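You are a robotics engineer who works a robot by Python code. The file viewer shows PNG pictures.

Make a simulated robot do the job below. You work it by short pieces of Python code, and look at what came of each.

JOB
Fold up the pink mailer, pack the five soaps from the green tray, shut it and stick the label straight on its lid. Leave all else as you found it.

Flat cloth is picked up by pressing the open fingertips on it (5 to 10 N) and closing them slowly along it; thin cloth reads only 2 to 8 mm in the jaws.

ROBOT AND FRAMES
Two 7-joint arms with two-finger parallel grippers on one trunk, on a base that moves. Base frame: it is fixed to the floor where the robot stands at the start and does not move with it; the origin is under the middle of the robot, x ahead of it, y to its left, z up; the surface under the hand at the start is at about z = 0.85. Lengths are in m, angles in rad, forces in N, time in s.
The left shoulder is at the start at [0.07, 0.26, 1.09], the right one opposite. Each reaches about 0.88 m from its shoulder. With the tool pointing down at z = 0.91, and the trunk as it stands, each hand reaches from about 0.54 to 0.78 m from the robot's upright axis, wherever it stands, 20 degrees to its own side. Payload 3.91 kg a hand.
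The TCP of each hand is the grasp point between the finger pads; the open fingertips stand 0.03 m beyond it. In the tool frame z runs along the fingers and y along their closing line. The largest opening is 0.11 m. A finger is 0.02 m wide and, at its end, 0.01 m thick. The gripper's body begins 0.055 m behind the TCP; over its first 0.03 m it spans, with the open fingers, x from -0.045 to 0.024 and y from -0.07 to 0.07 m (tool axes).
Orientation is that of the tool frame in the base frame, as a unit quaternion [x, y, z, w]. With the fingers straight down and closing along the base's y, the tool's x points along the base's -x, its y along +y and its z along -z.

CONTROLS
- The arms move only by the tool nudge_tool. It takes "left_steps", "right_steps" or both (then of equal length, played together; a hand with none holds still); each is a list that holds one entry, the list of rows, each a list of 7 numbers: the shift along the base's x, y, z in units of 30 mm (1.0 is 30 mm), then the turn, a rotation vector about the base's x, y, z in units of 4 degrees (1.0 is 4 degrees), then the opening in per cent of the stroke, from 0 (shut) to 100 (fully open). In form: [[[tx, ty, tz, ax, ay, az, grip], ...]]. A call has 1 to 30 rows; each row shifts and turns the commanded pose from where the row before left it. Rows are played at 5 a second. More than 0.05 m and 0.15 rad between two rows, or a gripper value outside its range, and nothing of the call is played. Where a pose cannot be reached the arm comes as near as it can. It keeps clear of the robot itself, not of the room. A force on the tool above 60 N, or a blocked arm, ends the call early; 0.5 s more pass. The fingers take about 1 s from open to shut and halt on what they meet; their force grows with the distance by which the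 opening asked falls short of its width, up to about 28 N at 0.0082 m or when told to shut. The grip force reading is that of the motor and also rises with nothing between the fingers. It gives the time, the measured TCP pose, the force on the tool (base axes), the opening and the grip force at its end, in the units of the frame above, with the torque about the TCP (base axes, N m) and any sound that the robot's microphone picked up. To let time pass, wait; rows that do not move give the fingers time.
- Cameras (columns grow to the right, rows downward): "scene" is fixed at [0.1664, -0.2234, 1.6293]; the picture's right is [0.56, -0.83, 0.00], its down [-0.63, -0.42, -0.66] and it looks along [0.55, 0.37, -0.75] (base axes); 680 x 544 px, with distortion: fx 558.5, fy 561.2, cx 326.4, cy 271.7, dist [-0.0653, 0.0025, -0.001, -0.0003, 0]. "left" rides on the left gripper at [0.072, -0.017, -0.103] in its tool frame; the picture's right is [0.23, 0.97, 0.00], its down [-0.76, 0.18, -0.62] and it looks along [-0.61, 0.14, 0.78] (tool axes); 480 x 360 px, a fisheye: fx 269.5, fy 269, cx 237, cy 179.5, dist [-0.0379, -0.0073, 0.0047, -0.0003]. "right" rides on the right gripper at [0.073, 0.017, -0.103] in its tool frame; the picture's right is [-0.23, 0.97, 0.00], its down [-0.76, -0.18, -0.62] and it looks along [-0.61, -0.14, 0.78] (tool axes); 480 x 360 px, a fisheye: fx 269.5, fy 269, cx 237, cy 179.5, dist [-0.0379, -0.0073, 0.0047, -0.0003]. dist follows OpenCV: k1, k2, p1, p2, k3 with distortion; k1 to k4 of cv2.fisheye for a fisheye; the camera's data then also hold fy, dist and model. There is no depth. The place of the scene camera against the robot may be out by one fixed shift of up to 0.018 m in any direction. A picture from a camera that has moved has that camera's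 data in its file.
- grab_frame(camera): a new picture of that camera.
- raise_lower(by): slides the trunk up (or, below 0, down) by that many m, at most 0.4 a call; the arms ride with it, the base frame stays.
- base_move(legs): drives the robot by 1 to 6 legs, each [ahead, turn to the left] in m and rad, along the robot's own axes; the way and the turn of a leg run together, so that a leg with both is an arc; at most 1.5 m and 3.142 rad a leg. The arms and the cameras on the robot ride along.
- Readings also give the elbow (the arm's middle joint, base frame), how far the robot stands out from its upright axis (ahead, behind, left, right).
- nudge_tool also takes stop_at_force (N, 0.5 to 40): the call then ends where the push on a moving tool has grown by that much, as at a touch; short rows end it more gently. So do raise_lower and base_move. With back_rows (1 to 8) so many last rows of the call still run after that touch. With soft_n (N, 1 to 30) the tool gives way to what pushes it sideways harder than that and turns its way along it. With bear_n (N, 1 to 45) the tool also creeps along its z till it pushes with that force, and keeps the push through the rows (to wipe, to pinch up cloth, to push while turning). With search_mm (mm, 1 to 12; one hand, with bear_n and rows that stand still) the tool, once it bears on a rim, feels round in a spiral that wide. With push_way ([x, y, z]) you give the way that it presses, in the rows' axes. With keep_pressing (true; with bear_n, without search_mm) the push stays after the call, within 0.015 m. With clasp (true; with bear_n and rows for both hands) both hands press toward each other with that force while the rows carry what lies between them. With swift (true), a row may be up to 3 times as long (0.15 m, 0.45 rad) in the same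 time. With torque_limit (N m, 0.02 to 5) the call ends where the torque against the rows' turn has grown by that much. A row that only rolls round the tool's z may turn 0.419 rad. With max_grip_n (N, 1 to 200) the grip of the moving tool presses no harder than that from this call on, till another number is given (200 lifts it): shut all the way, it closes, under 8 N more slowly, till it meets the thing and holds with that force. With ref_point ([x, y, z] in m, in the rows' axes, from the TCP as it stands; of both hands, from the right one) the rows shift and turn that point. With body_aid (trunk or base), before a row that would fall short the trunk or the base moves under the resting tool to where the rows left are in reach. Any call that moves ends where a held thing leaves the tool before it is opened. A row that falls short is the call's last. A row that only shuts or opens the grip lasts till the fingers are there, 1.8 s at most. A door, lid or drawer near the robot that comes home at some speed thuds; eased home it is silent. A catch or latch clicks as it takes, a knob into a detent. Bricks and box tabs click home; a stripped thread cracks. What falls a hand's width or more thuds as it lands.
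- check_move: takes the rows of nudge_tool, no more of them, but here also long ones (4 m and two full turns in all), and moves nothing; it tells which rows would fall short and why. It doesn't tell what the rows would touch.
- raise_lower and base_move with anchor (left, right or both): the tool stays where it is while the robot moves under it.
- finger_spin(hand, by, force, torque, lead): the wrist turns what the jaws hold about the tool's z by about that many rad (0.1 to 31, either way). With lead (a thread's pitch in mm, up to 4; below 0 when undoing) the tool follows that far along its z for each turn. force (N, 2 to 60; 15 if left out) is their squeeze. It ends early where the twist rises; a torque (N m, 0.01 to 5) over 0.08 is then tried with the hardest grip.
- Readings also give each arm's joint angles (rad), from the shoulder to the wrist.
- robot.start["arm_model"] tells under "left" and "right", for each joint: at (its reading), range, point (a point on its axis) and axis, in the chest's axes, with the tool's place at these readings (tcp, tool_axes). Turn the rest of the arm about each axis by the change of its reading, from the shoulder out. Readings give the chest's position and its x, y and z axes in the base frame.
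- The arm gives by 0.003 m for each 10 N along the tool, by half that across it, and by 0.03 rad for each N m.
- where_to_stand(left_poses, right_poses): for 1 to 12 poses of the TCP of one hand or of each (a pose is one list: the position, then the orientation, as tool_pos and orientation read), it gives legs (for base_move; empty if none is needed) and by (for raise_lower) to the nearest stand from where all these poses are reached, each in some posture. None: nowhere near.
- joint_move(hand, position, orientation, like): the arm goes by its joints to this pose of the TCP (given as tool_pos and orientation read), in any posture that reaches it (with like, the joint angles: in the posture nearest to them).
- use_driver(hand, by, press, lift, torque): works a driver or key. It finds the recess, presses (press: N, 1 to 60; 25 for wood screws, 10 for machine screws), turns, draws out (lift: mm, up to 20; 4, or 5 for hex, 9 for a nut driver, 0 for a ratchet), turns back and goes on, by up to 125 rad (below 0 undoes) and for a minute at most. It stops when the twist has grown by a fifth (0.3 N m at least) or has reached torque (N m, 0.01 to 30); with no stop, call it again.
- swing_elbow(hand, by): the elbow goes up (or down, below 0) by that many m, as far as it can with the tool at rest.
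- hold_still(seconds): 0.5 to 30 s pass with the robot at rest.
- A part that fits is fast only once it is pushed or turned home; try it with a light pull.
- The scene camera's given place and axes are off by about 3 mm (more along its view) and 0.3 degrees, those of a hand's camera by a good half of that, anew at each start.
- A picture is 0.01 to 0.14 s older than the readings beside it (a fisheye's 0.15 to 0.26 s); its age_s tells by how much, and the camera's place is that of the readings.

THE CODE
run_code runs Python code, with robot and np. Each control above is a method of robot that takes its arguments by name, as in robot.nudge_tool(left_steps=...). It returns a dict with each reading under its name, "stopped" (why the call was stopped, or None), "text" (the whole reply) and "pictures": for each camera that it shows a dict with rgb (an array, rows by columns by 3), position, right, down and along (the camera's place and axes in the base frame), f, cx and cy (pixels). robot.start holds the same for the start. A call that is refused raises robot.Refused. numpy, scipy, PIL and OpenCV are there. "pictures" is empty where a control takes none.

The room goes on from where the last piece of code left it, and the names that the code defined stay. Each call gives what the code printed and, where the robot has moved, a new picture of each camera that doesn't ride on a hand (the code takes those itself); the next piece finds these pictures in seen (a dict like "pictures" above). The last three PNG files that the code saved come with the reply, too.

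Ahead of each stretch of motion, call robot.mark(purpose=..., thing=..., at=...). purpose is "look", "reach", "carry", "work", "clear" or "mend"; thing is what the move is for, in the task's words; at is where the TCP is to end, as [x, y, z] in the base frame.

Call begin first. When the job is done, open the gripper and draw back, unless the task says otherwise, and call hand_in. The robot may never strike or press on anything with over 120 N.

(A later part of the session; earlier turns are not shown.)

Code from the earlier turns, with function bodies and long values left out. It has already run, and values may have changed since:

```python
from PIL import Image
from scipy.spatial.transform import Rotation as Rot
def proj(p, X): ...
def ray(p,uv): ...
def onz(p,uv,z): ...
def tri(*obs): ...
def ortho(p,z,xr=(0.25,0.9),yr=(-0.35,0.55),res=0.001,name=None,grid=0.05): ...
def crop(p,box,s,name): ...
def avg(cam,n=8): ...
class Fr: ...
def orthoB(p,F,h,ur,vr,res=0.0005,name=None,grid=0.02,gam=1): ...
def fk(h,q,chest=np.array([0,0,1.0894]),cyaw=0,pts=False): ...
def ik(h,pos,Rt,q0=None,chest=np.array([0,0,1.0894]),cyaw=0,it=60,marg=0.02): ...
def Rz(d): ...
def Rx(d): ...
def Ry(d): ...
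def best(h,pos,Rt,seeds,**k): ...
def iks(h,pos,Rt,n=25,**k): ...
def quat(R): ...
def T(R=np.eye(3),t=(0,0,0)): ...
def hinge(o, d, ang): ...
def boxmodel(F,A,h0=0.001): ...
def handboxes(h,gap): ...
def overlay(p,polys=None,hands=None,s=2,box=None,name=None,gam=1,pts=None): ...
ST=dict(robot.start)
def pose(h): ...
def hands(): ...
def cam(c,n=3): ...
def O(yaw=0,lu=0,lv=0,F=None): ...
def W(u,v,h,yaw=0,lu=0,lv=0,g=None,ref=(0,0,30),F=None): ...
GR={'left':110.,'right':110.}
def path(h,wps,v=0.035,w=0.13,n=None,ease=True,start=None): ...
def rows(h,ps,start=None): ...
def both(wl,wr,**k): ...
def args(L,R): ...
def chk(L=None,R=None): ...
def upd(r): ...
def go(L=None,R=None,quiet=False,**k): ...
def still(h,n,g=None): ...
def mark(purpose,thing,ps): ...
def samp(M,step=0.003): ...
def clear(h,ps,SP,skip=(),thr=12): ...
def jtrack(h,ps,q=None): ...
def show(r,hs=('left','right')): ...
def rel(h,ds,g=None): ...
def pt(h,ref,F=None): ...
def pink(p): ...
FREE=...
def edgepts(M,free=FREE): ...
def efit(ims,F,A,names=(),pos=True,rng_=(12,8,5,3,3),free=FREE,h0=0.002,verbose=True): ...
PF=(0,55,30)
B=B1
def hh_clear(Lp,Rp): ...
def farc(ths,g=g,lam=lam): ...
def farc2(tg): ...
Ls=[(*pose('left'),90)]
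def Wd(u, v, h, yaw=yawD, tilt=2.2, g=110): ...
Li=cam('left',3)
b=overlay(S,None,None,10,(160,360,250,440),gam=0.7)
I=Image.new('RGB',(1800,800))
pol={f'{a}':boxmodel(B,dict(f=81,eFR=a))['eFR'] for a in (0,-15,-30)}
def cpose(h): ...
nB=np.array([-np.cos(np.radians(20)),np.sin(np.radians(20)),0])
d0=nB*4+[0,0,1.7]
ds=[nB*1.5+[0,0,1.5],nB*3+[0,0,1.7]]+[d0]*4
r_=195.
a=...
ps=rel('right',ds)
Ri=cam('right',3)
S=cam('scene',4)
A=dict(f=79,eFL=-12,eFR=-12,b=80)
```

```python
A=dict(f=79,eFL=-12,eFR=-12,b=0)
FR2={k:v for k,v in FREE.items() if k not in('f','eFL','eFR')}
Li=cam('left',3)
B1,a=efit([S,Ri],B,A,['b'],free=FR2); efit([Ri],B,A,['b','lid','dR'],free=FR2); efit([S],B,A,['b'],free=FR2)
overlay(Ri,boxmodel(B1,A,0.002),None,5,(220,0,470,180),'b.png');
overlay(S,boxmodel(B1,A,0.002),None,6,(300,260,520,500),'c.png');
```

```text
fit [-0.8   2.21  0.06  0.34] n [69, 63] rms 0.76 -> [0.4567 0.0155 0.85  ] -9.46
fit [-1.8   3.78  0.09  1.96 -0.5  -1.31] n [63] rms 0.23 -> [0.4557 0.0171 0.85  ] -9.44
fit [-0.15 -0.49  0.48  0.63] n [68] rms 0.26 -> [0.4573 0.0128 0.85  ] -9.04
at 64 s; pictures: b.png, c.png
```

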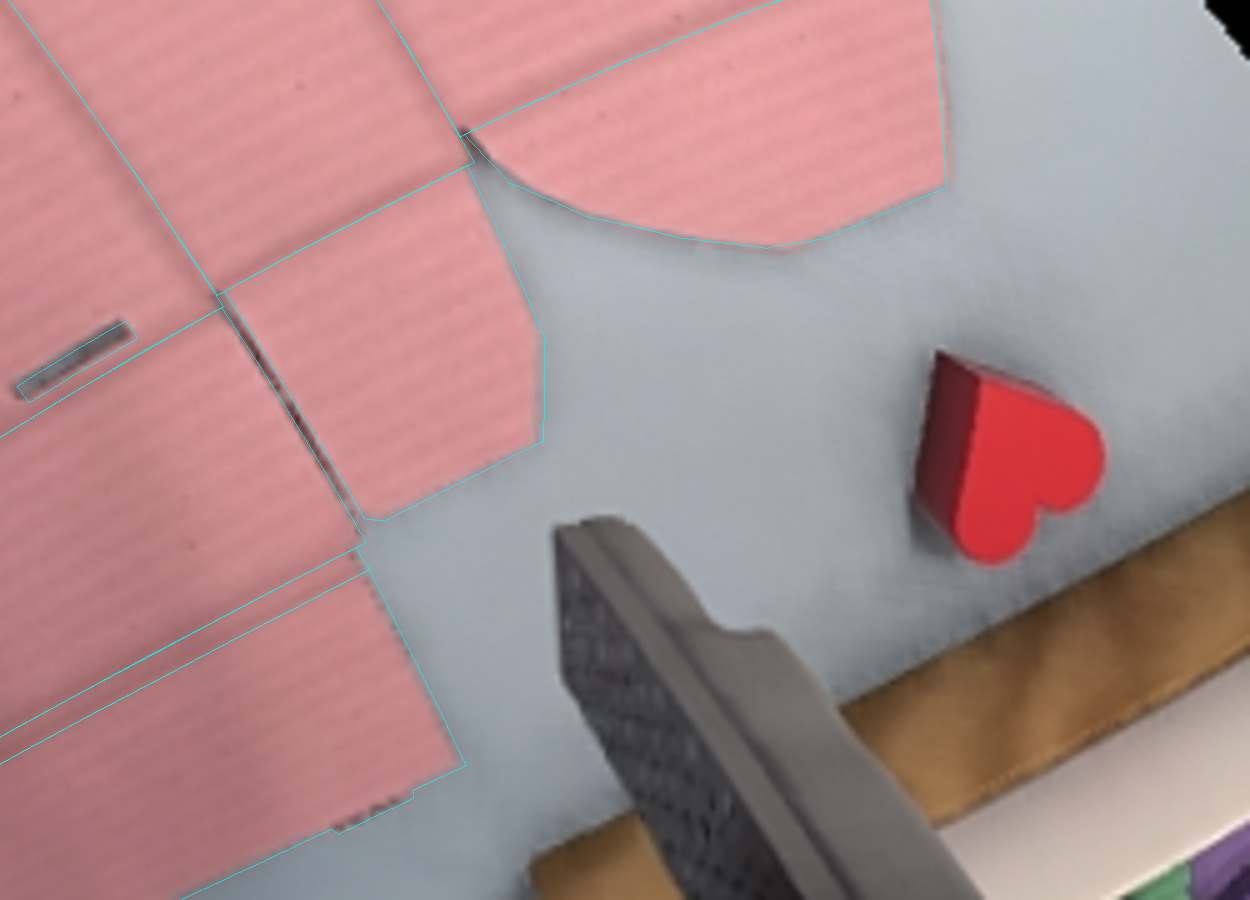

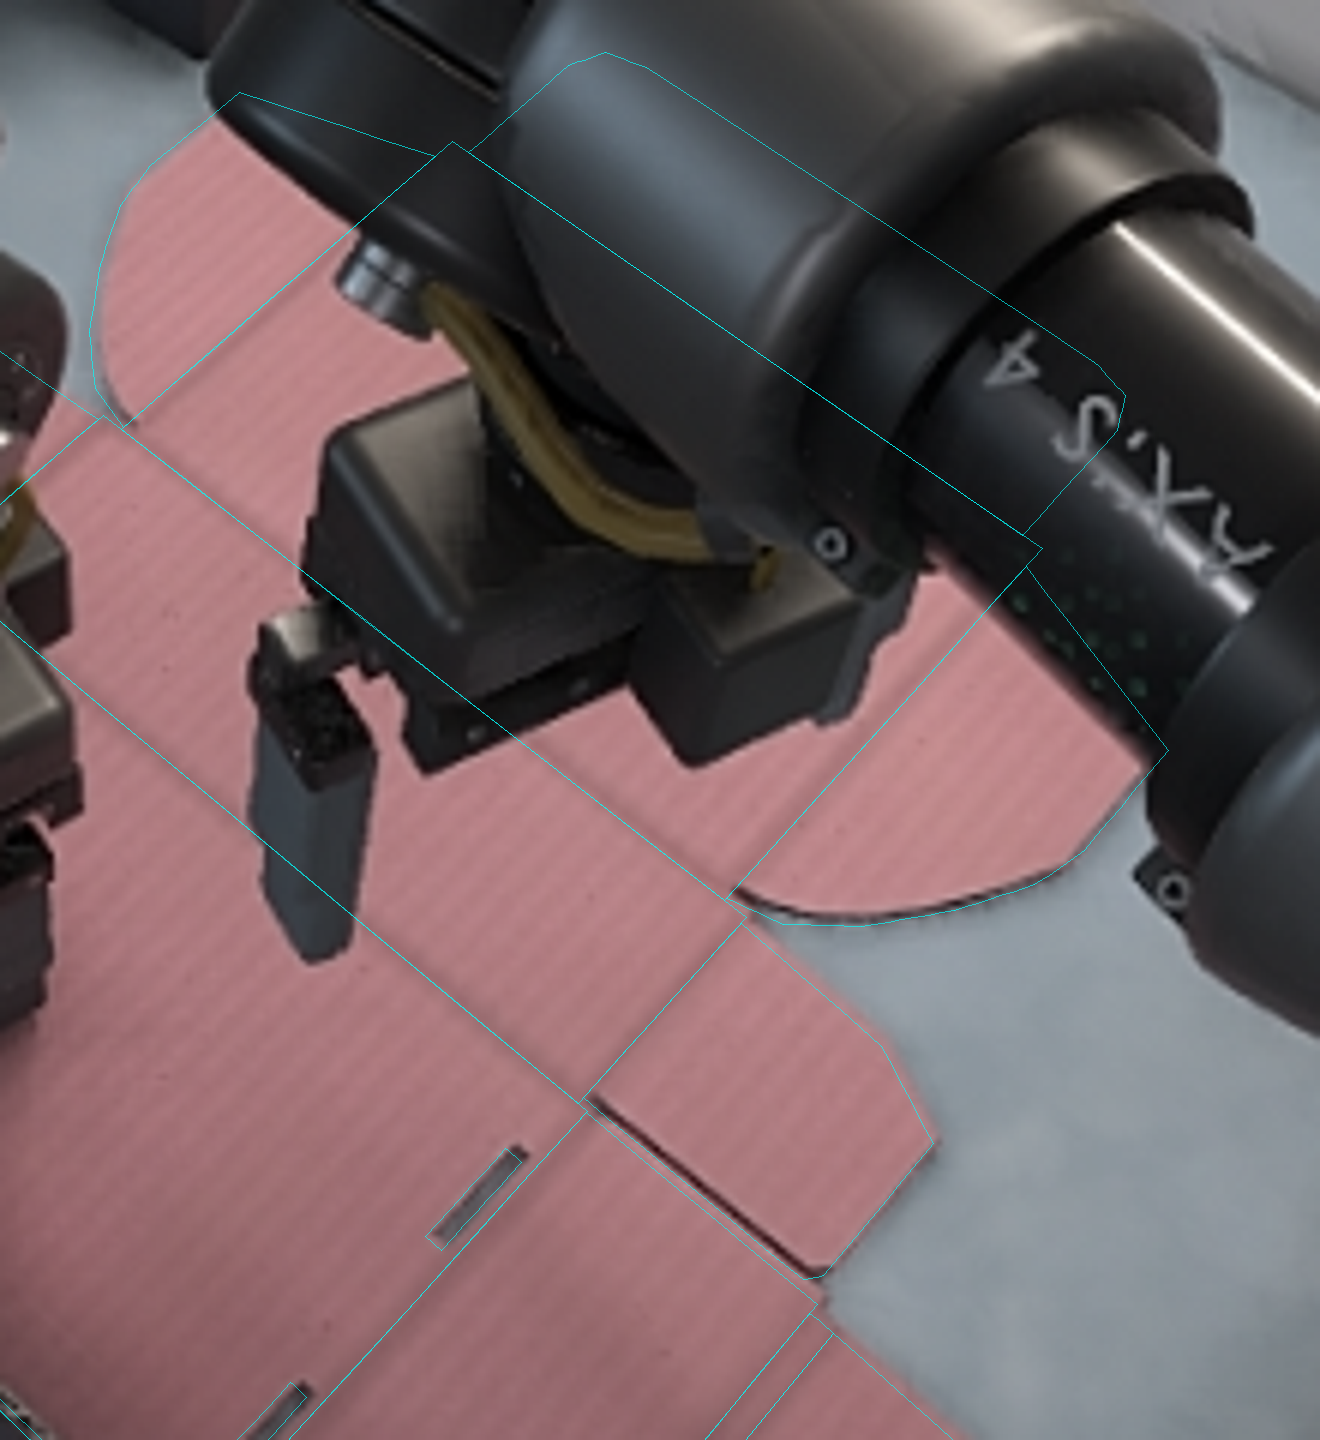

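```python
CMD={h:cpose(h) for h in('left','right')}
def rows(h,ps,start=None):
    p,R=(start or CMD[h])[:2]; out=[]
    for q,Q,g in ps:
        g=GR[h] if g is None else g
        out.append([*((q-p)/0.03),*(Rot.from_matrix(Q@R.T).as_rotvec(degrees=True)/4),float(np.clip(g/1.1,0,100))]); p,R=q,Q
    return [[[float(x) for x in r] for r in out]]
_path=path
def path(h,wps,start=None,**k): return _path(h,wps,start=start or (*CMD[h],GR[h]),**k)
def still(h,n,g=None):
    p,R=CMD[h]; return [(p,R,GR[h] if g is None else g)]*n
def rel(h,ds,g=None):
    p,R=CMD[h]; return [(p+B.R@np.array(d,float)/1000,R,GR[h] if g is None else g) for d in ds]
def go(L=None,R=None,quiet=False,**k):
    r=upd(robot.nudge_tool(**args(L,R),**k))
    for h,ps in(('left',L),('right',R)):
        if not ps: continue
        if ps[-1][2] is not None: GR[h]=ps[-1][2]
        c=cpose(h); e=c[0]-ps[-1][0]
        if r.get('stopped') or 'bear_n' in k or 'soft_n' in k or np.linalg.norm(e)>0.006:
            if np.linalg.norm(e)>0.003: print(h,'off plan by',(e@B.R*1000).round(1))
            CMD[h]=c
        else:
            a=0.35 if np.linalg.norm(ST[h+'_wrist_force'])<2 else 0.0
            CMD[h]=(ps[-1][0]+a*e,Rot.from_rotvec(a*Rot.from_matrix(c[1]@ps[-1][1].T).as_rotvec()).as_matrix()@ps[-1][1])
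    if not quiet or r.get('stopped'): show(r,[h for h,x in(('left',L),('right',R)) if x] if quiet else('left','right'))
    return r
# edge at v=-138 is at about u=270
ps=path('right',[Wd(255,-135,60,tilt=2.8),Wd(274,-138,15,tilt=2.8),Wd(274,-138,2.0,tilt=2.8)])
chk(R=ps)
mark('mend','lid of the pink mailer',ps)
r=go(R=ps); print(pt('right',PF))
Ri=cam('right',3); overlay(Ri,boxmodel(B,A,0.003),hands()[1:],6,(260,50,420,190),'b.png');
```

```text
check 10 rows: every row is in reach
L tip[ 9.3 58.2  2.8] yaw -14.8 lu 0.1 lv 0.0 gap 89.8 gf 0.1 F[-0.3  3.  29.9] T[0.1  0.06 0.01] q[ 1.97  0.16 -1.93  1.85 -1.18  0.3   2.83]
R tip[ 221.7 -119.3    4.6] yaw -109.8 lu -2.6 lv -0.8 gap 109.7 gf 0.0 F[0.3 0.1 0.4] T[-0.   -0.04  0.01] q[ 1.9   0.   -2.34  0.94 -1.12  0.76 -1.66]
  | left_still pressing with: 30
t 66.5 chest z 1.087
[ 273.40578393 -137.95115423    2.0143286 ]
at 67 s; pictures: scene, b.png
```

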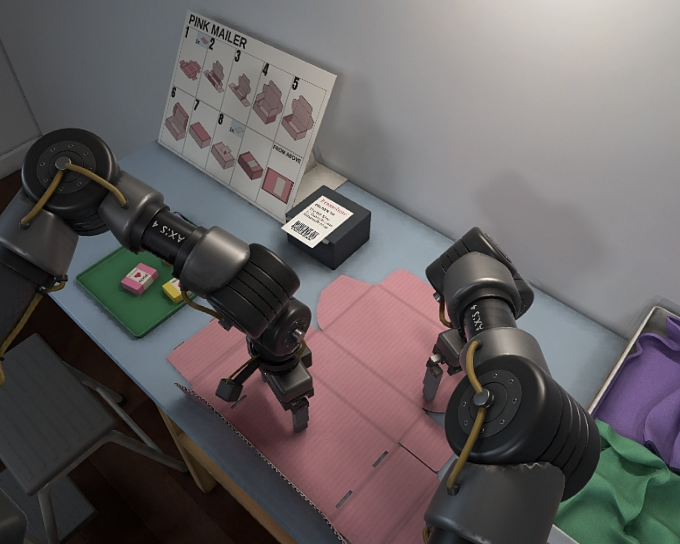

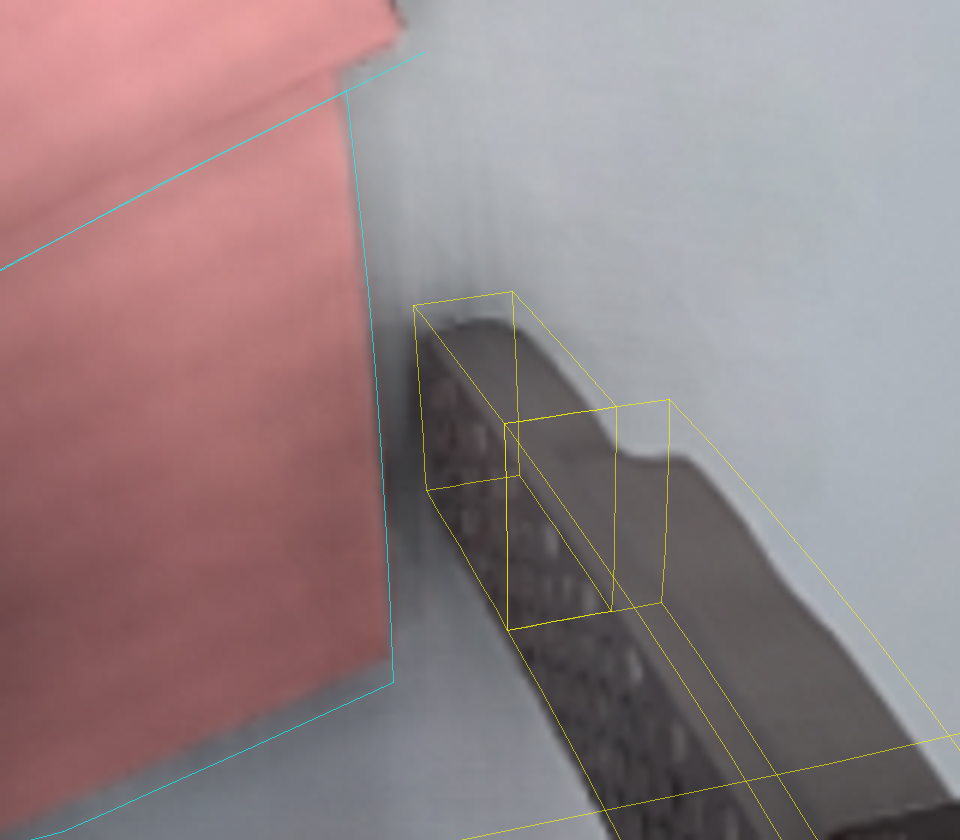

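```python
ps=rel('right',[nB*2+[0,0,-0.8],nB*2.7+[0,0,-2.0],nB*2.7+[0,0,-2.6],nB*2.7+[0,0,-2.6],nB*2.7+[0,0,-2.6]])
mark('reach','lid of the pink mailer',ps)
r=go(R=ps,quiet=True); print(ST['right_wrist_force'])
r=go(R=still('right',4,g=60),max_grip_n=4.5)
print(pt('right',PF))
Ri=cam('right',3); overlay(Ri,None,None,6,(260,50,420,190),'b.png');
```

```text
[-0.3, -0.4, 0.3]
L tip[ 7.6 57.3  3.6] yaw -15.0 lu -0.1 lv -0.1 gap 89.8 gf 0.0 F[-3.   4.  31.4] T[ 0.1   0.08 -0.03] q[ 1.97  0.16 -1.93  1.85 -1.18  0.3   2.82]
R tip[ 222.4 -119.8    2.6] yaw -110.3 lu -2.1 lv -0.7 gap 97.5 gf 3.7 F[ 7.8 -4.6  0.1] T[-0.08 -0.24 -0.07] q[ 1.9   0.01 -2.33  0.95 -1.12  0.74 -1.65]
  | left_mean force: [-1.45, 4.05, 31.23]
  | left_still pressing with: 30
  | right_mean force: [6.02, -3.74, -0.29]
t 73.4 chest z 1.087
[ 273.93140131 -138.9257925     0.54700185]
at 75 s; pictures: scene, b.png
```

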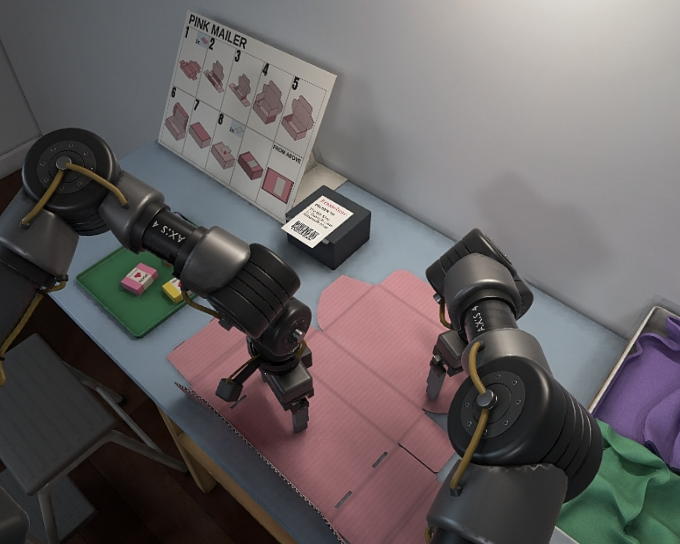

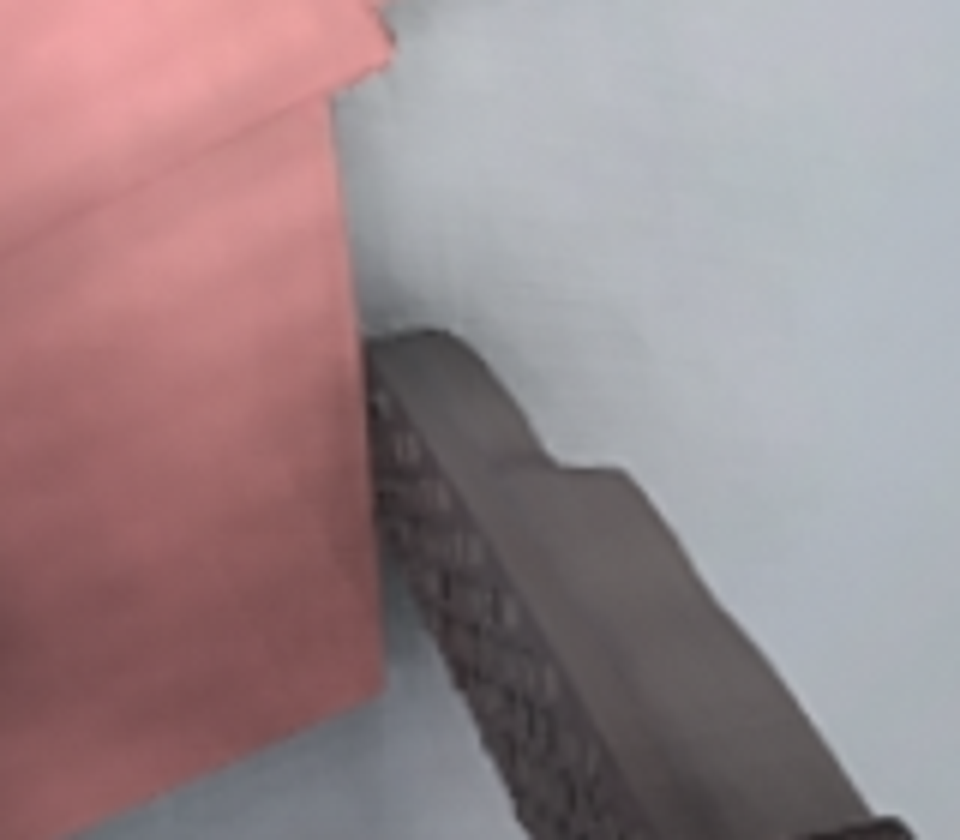

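```python
ps=rel('right',[(0,0,-1.5),(0,0,-3),(0,0,-4),(0,0,-4),(0,0,-4)])
r=go(R=ps); print(pt('right',PF))
Ri=cam('right',3); overlay(Ri,None,None,6,(260,50,420,190),'b.png');
```

```text
L tip[ 7.5 57.4  3.6] yaw -15.0 lu 0.0 lv -0.1 gap 89.8 gf 0.0 F[-0.3  3.8 29.1] T[0.06 0.09 0.  ] q[ 1.97  0.16 -1.94  1.85 -1.18  0.3   2.82]
R tip[ 222.4 -119.8    1.1] yaw -110.3 lu -1.6 lv -0.5 gap 97.0 gf 3.3 F[ 4.8 -4.8  4.6] T[-0.22 -0.42 -0.09] q[ 1.9   0.01 -2.32  0.96 -1.12  0.72 -1.64]
  | left_mean force: [0.09, 4.08, 30.6]
  | left_still pressing with: 30
  | right_mean force: [5.85, -4.88, 4.33]
t 78.1 chest z 1.087
[ 273.96167118 -138.87581272   -0.47108924]
at 80 s; pictures: scene, b.png
```

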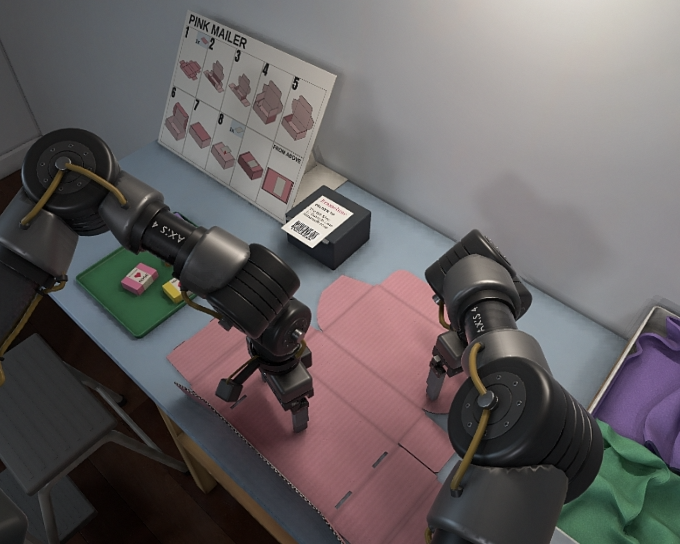

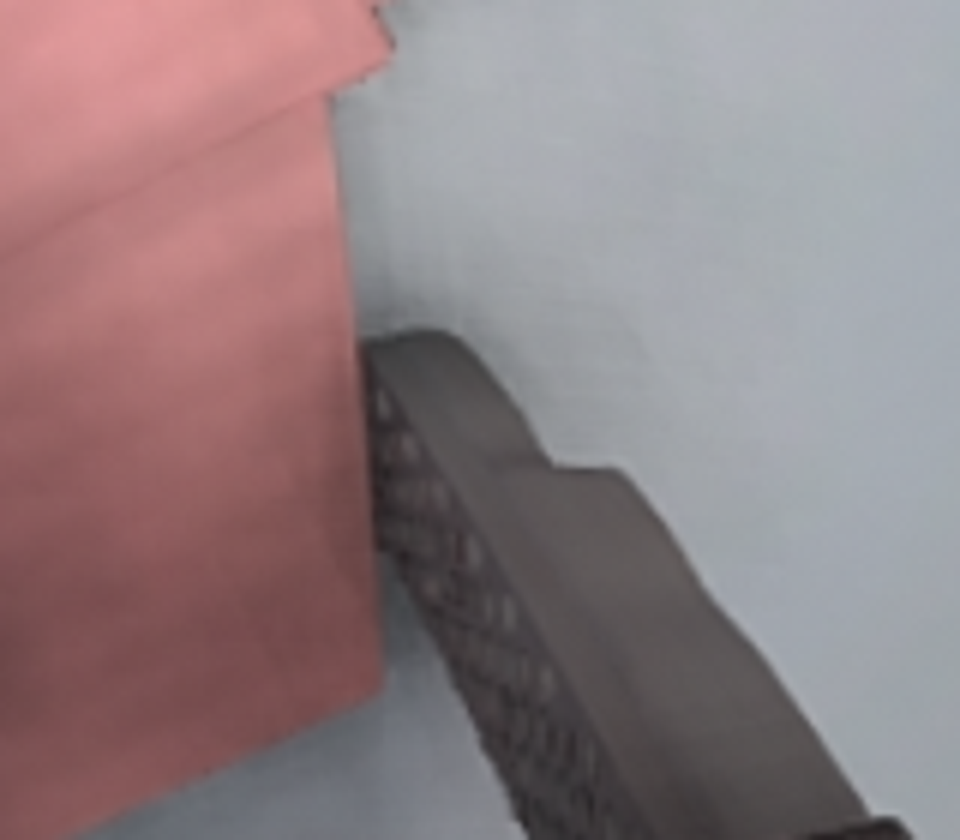

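```python
ds=[(0,0,-2.5),(0,0,-4.5),(0,0,-4.5),(0,0,0)]
r_=193.
for th in (0.3,1.6,3.5,6,9,12.5,16.5,21,26,31,36,40,42):
    a=np.radians(th); ds.append((-r_*(1-np.cos(a)),0,4+r_*np.sin(a)))
ps=rel('right',ds)
chk(R=ps)
mark('work','back wall and lid of the pink mailer',ps)
r=go(R=ps); print(pt('right',(0,ST['right_finger_gap']*500,30)))
Ri=cam('right',3); S=cam('scene',3)
A['b']=42
overlay(Ri,boxmodel(B,A),None,2.6,None,'b.png');
overlay(S,boxmodel(B,A),None,3,(130,150,560,544),'c.png');
```

```text
check 17 rows: every row is in reach
L tip[ 7.5 57.4  3.6] yaw -15.0 lu 0.0 lv -0.1 gap 89.8 gf 0.0 F[-1.6  3.5 31. ] T[-0.08  0.17 -0.01] q[ 1.97  0.16 -1.93  1.85 -1.18  0.3   2.82]
R tip[ 172.2 -119.9  132.9] yaw -110.3 lu -2.1 lv -0.9 gap 90.6 gf 2.6 F[ 4.3 -2.6  2.4] T[-0.16 -0.25 -0.02] q[ 2.17  0.06 -2.22  1.16 -1.27  0.82 -1.61]
  | left_still pressing with: 30
t 86.0 chest z 1.087
[ 214.65042402 -135.62636791  131.10448005]
at 89 s; pictures: scene, b.png, c.png
```

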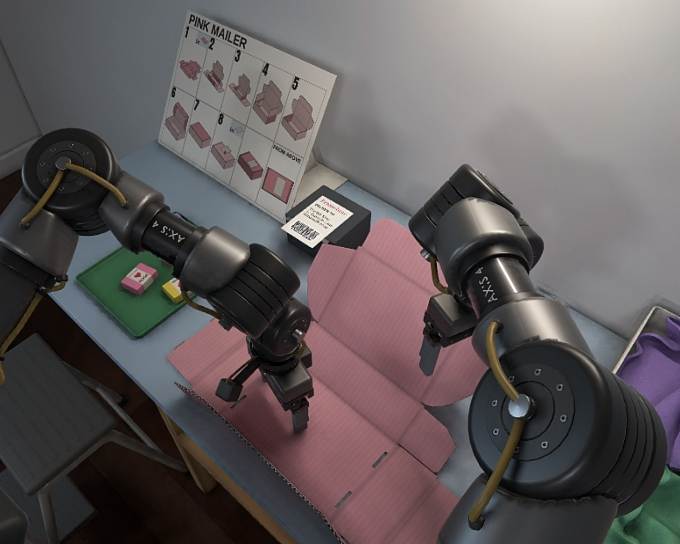

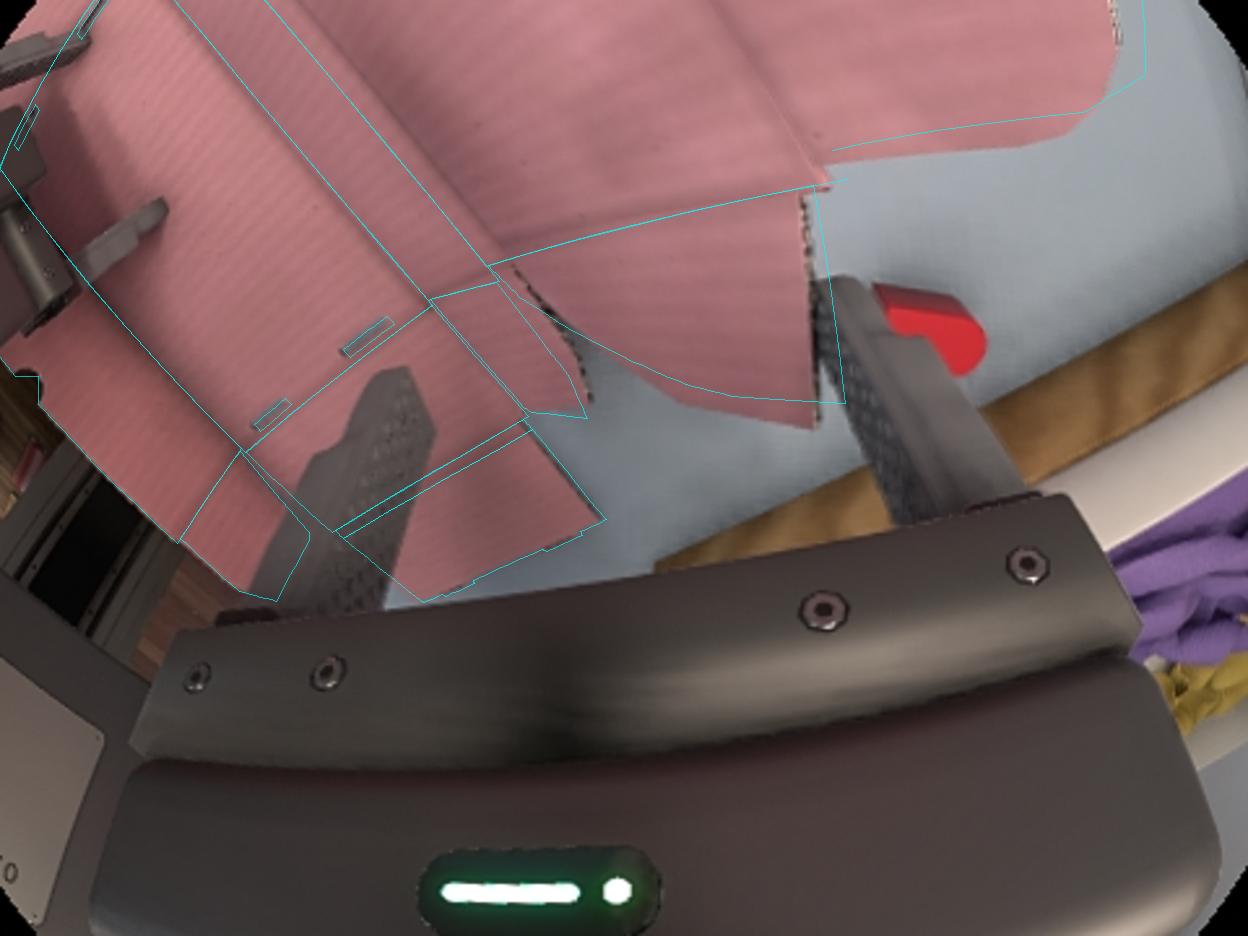

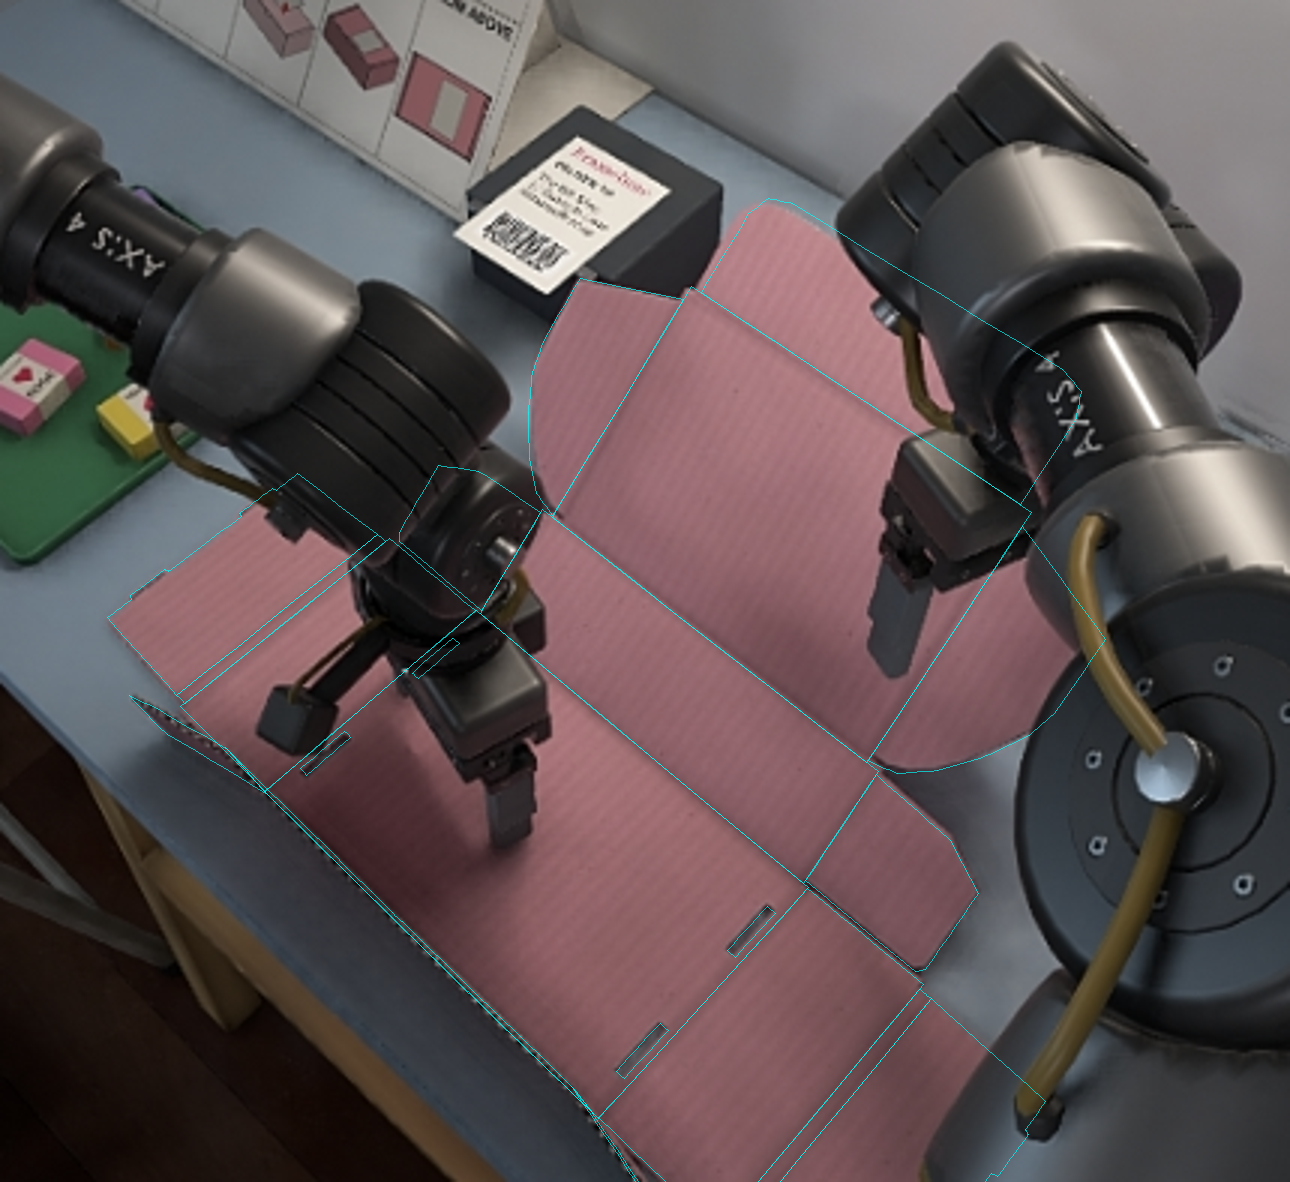

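```python
r_=190.; th0=42.8
def lidd(th,s):
    a=np.radians(th); b=np.radians(th0)
    return (r_*(np.cos(a)-np.cos(b)),0,r_*(np.sin(a)-np.sin(b))-s)
C0=CMD['right']
def lidp(L,g=90): return [(C0[0]+B.R@np.array(lidd(th,s))/1000,C0[1],g) for th,s in L]
ps=lidp([(44.5,0.5),(48,2),(53,5),(59,8),(65,11),(71,13),(77,14),(82,14),(84,14),(84,14),(84,14)])
chk(R=ps); print(hh_clear(Ls*len(ps),ps))
r=go(R=ps); print(pt('right',(0,ST['right_finger_gap']*500,30)))
Ri=cam('right',3); S=cam('scene',3)
A.update(b=80,lid=6)
overlay(Ri,boxmodel(B,A),None,2.6,None,'b.png');
overlay(S,boxmodel(B,A),None,3,(130,150,560,544),'c.png');
```

```text
check 11 rows: every row is in reach
(np.float64(60.4), 'wrist', 'cam')
L tip[ 7.4 57.3  3.6] yaw -15.2 lu -0.0 lv -0.0 gap 89.8 gf 0.1 F[-1.6  3.6 29.5] T[ 0.08  0.09 -0.03] q[ 1.96  0.16 -1.94  1.85 -1.18  0.29  2.82]
R tip[  50.7 -118.4  176.6] yaw -109.9 lu -2.5 lv -0.9 gap 90.9 gf 1.0 F[ 1.6 -1.1  0.2] T[-0.08 -0.12 -0.01] q[ 2.34  0.23 -2.    1.71 -1.22  0.76 -1.18]
  | left_mean force: [-1.03, 3.13, 30.2]
  | left_still pressing with: 30
  | right_mean force: [1.21, -0.74, 0.32]
t 93.7 chest z 1.0894
[  93.34528743 -133.85012672  174.51254212]
at 94 s; pictures: scene, b.png, c.png
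```

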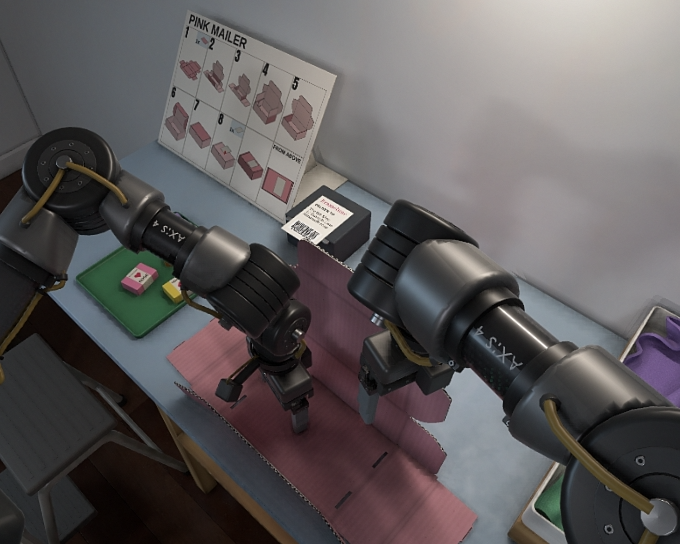

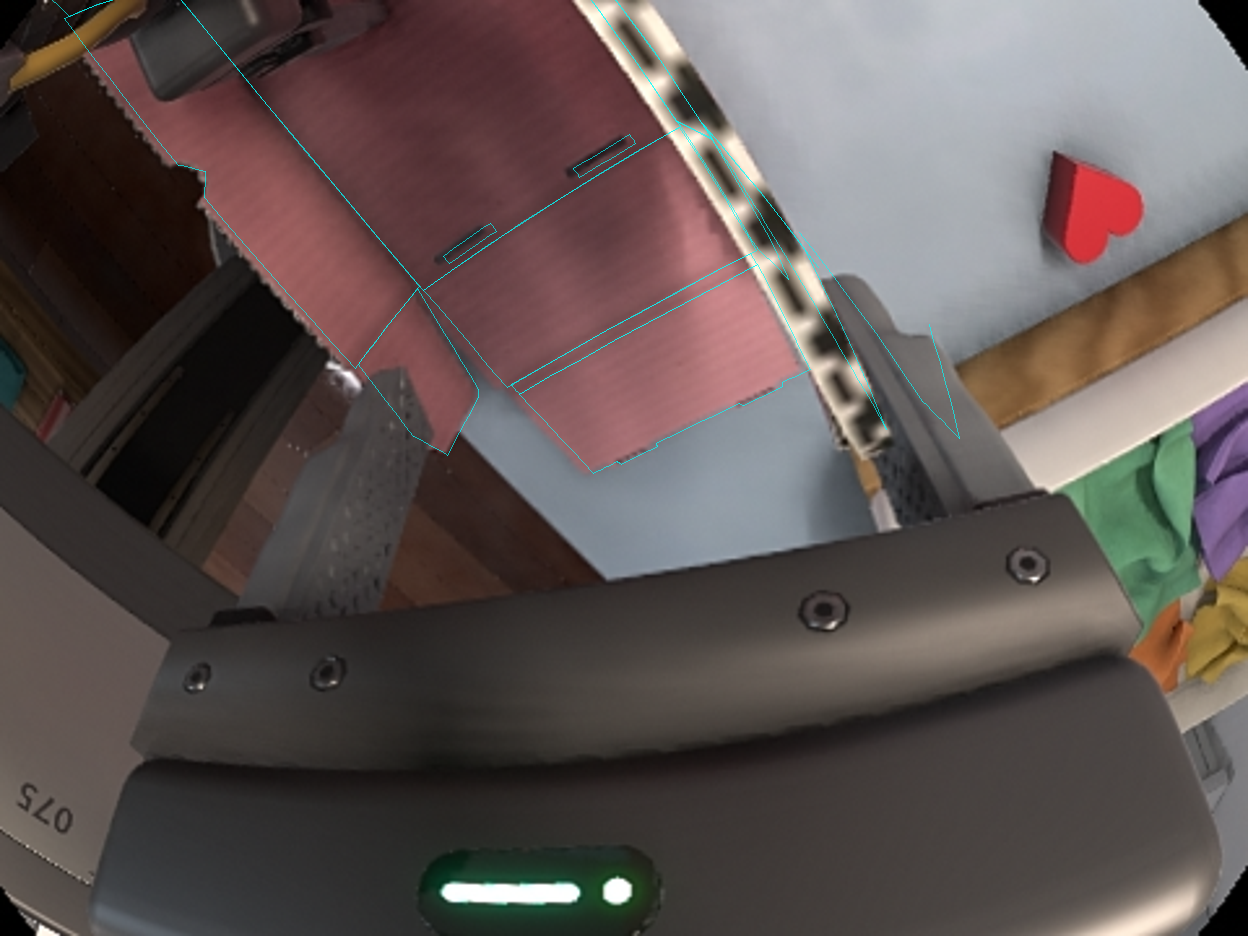

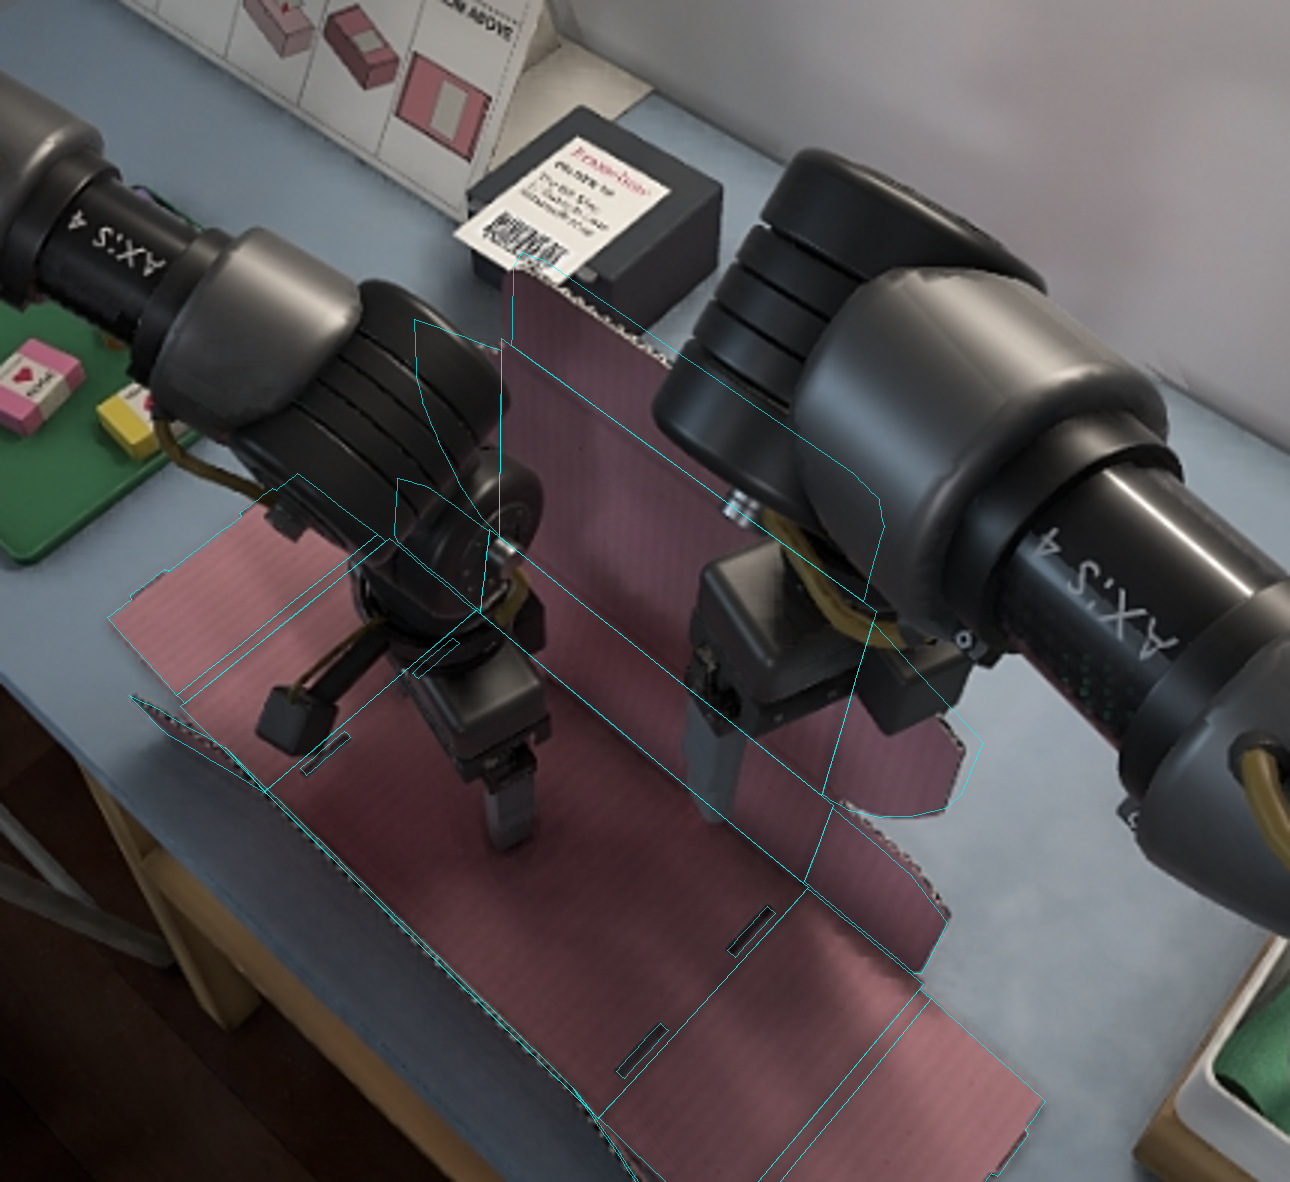

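```python
def larc(th,rr=177,s=0,yaw=-88,g=45,lu=0,v=-138):
    a=np.radians(th); return W(75+rr*np.cos(a)+1.5*np.sin(a),v,1.5+rr*np.sin(a)-1.5*np.cos(a)-s,yaw,lu,g=g,ref=(0,g/2,30))
back=[larc(th,191,15,yaw,g,-2) for th,yaw,g in((82,-108,88),(77,-105,84),(70,-101,78),(62,-97,72),(54,-93,66),(48,-90,61),(45,-89,60))]
Lm=path('left',[W(6,62,14,-16,g=90),W(-5,215,16,-53,g=76),W(-5,228,6.5,-55,g=76)])
chk(R=back); chk(L=Lm)
A.update(b=45,lid=3)
print(clear('left',Lm,samp(boxmodel(B,A)),skip=('base','sL','aL','iL'),thr=15))
for b in (90,110,125,138):
    SP=samp(boxmodel(B,dict(A,b=b,lid=13)))
    print(b,clear('left',Lm[-1:],SP,skip=('base','sL','aL','iL'),thr=15),clear('right',[larc(b+8)],SP,thr=10))
fw=[larc(th) for th in(90,110,125,135)]+[larc(146,lu=-6)]
chk([Lm[-1]]*5,fw)
```

```text
check 7 rows: every row is in reach
check 9 rows: every row is in reach
{}
90 {} {('dR', 'tip'): (np.float64(1.9), 0), ('dR', 'fin'): (np.float64(9.0), 0)}
110 {('dL', 'body2'): (np.float64(-2.0), 0), ('dL', 'wrist'): (np.float64(0.2), 0)} {('dR', 'tip'): (np.float64(2.1), 0)}
125 {('dL', 'body'): (np.float64(-5.9), 0), ('dL', 'body2'): (np.float64(2.0), 0)} {('dR', 'tip'): (np.float64(2.2), 0)}
138 {('dL', 'body'): (np.float64(11.0), 0)} {('dR', 'tip'): (np.float64(2.2), 0)}
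check 5 rows: every row is in reach
at 94 s; pictures: scene
```

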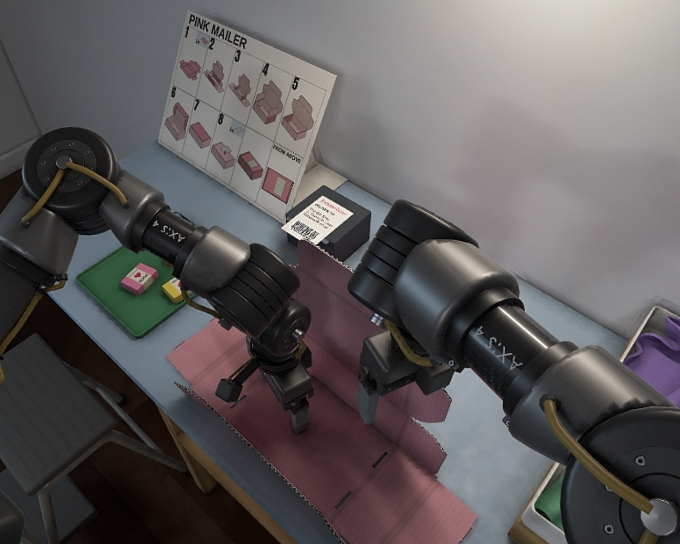

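```python
def W2(u,v,h,yaw,pitch=0,roll=0,g=None,ref=(0,0,30),F=None):
    """pitch: lean toward the camera side (about the closing line); roll: about the tool's x"""
    F=F or B; R=O(yaw,F=F)@Ry(-pitch)@Rx(roll)
    return (F.w(np.array([u,v,h])/1000.)-R@np.array(ref)/1000.,R,g)
Lm=path('left',[W(6,62,16,-16,g=90),W2(-5,215,19,-53,13,g=76),W2(-5,228,9,-55,14,g=76)])
print(B.R.T@Lm[-1][1][:,2])
for b in (100,110,118,125,138):
    print(b,clear('left',Lm[-1:],samp(boxmodel(B,dict(A,b=b,lid=13))),skip=('base','sL','aL','iL'),thr=20))
chk(L=Lm)
mark('work','back wall and lid of the pink mailer',back)
r=go(R=back)
S=cam('scene',3); Ri=cam('right',3)
FR3={k:FREE[k] for k in('tuck','dL','dR','eBR','eBL','iL','iR')}
B1,a=efit([S],B,dict(A,b=42,lid=2),['b','lid'],free=FR3)
overlay(Ri,boxmodel(B1,a),None,2.6,None,'b.png');
overlay(S,boxmodel(B1,a),None,3,(130,150,560,544),'c.png');
```

```text
[ 0.1387607  -0.19817082 -0.97029573]
100 {}
110 {}
118 {('dL', 'body2'): (np.float64(17.2), 0)}
125 {('dL', 'body'): (np.float64(13.8), 0), ('dL', 'body2'): (np.float64(12.4), 0)}
138 {}
check 9 rows: every row is in reach
L tip[ 7.4 57.2  3.6] yaw -15.2 lu -0.0 lv -0.0 gap 89.8 gf 0.1 F[-1.6  4.4 29.9] T[ 0.09  0.14 -0.06] q[ 1.96  0.16 -1.94  1.85 -1.18  0.29  2.82]
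R tip[ 182.3 -138.5  123. ] yaw -89.4 lu -1.7 lv 0.2 gap 68.8 gf 1.6 F[ 3.3 -1.4  0.6] T[ 0.01 -0.03  0.  ] q[ 2.19  0.08 -2.33  1.21 -1.14  0.84 -1.92]
  | left_still pressing with: 30
t 96.1 chest z 1.089
fit [-1.    0.2   0.34 38.71 11.25] n [70] rms 0.28 -> [0.4565 0.0135 0.85  ] -9.18
at 96 s; pictures: scene, b.png, c.png
```

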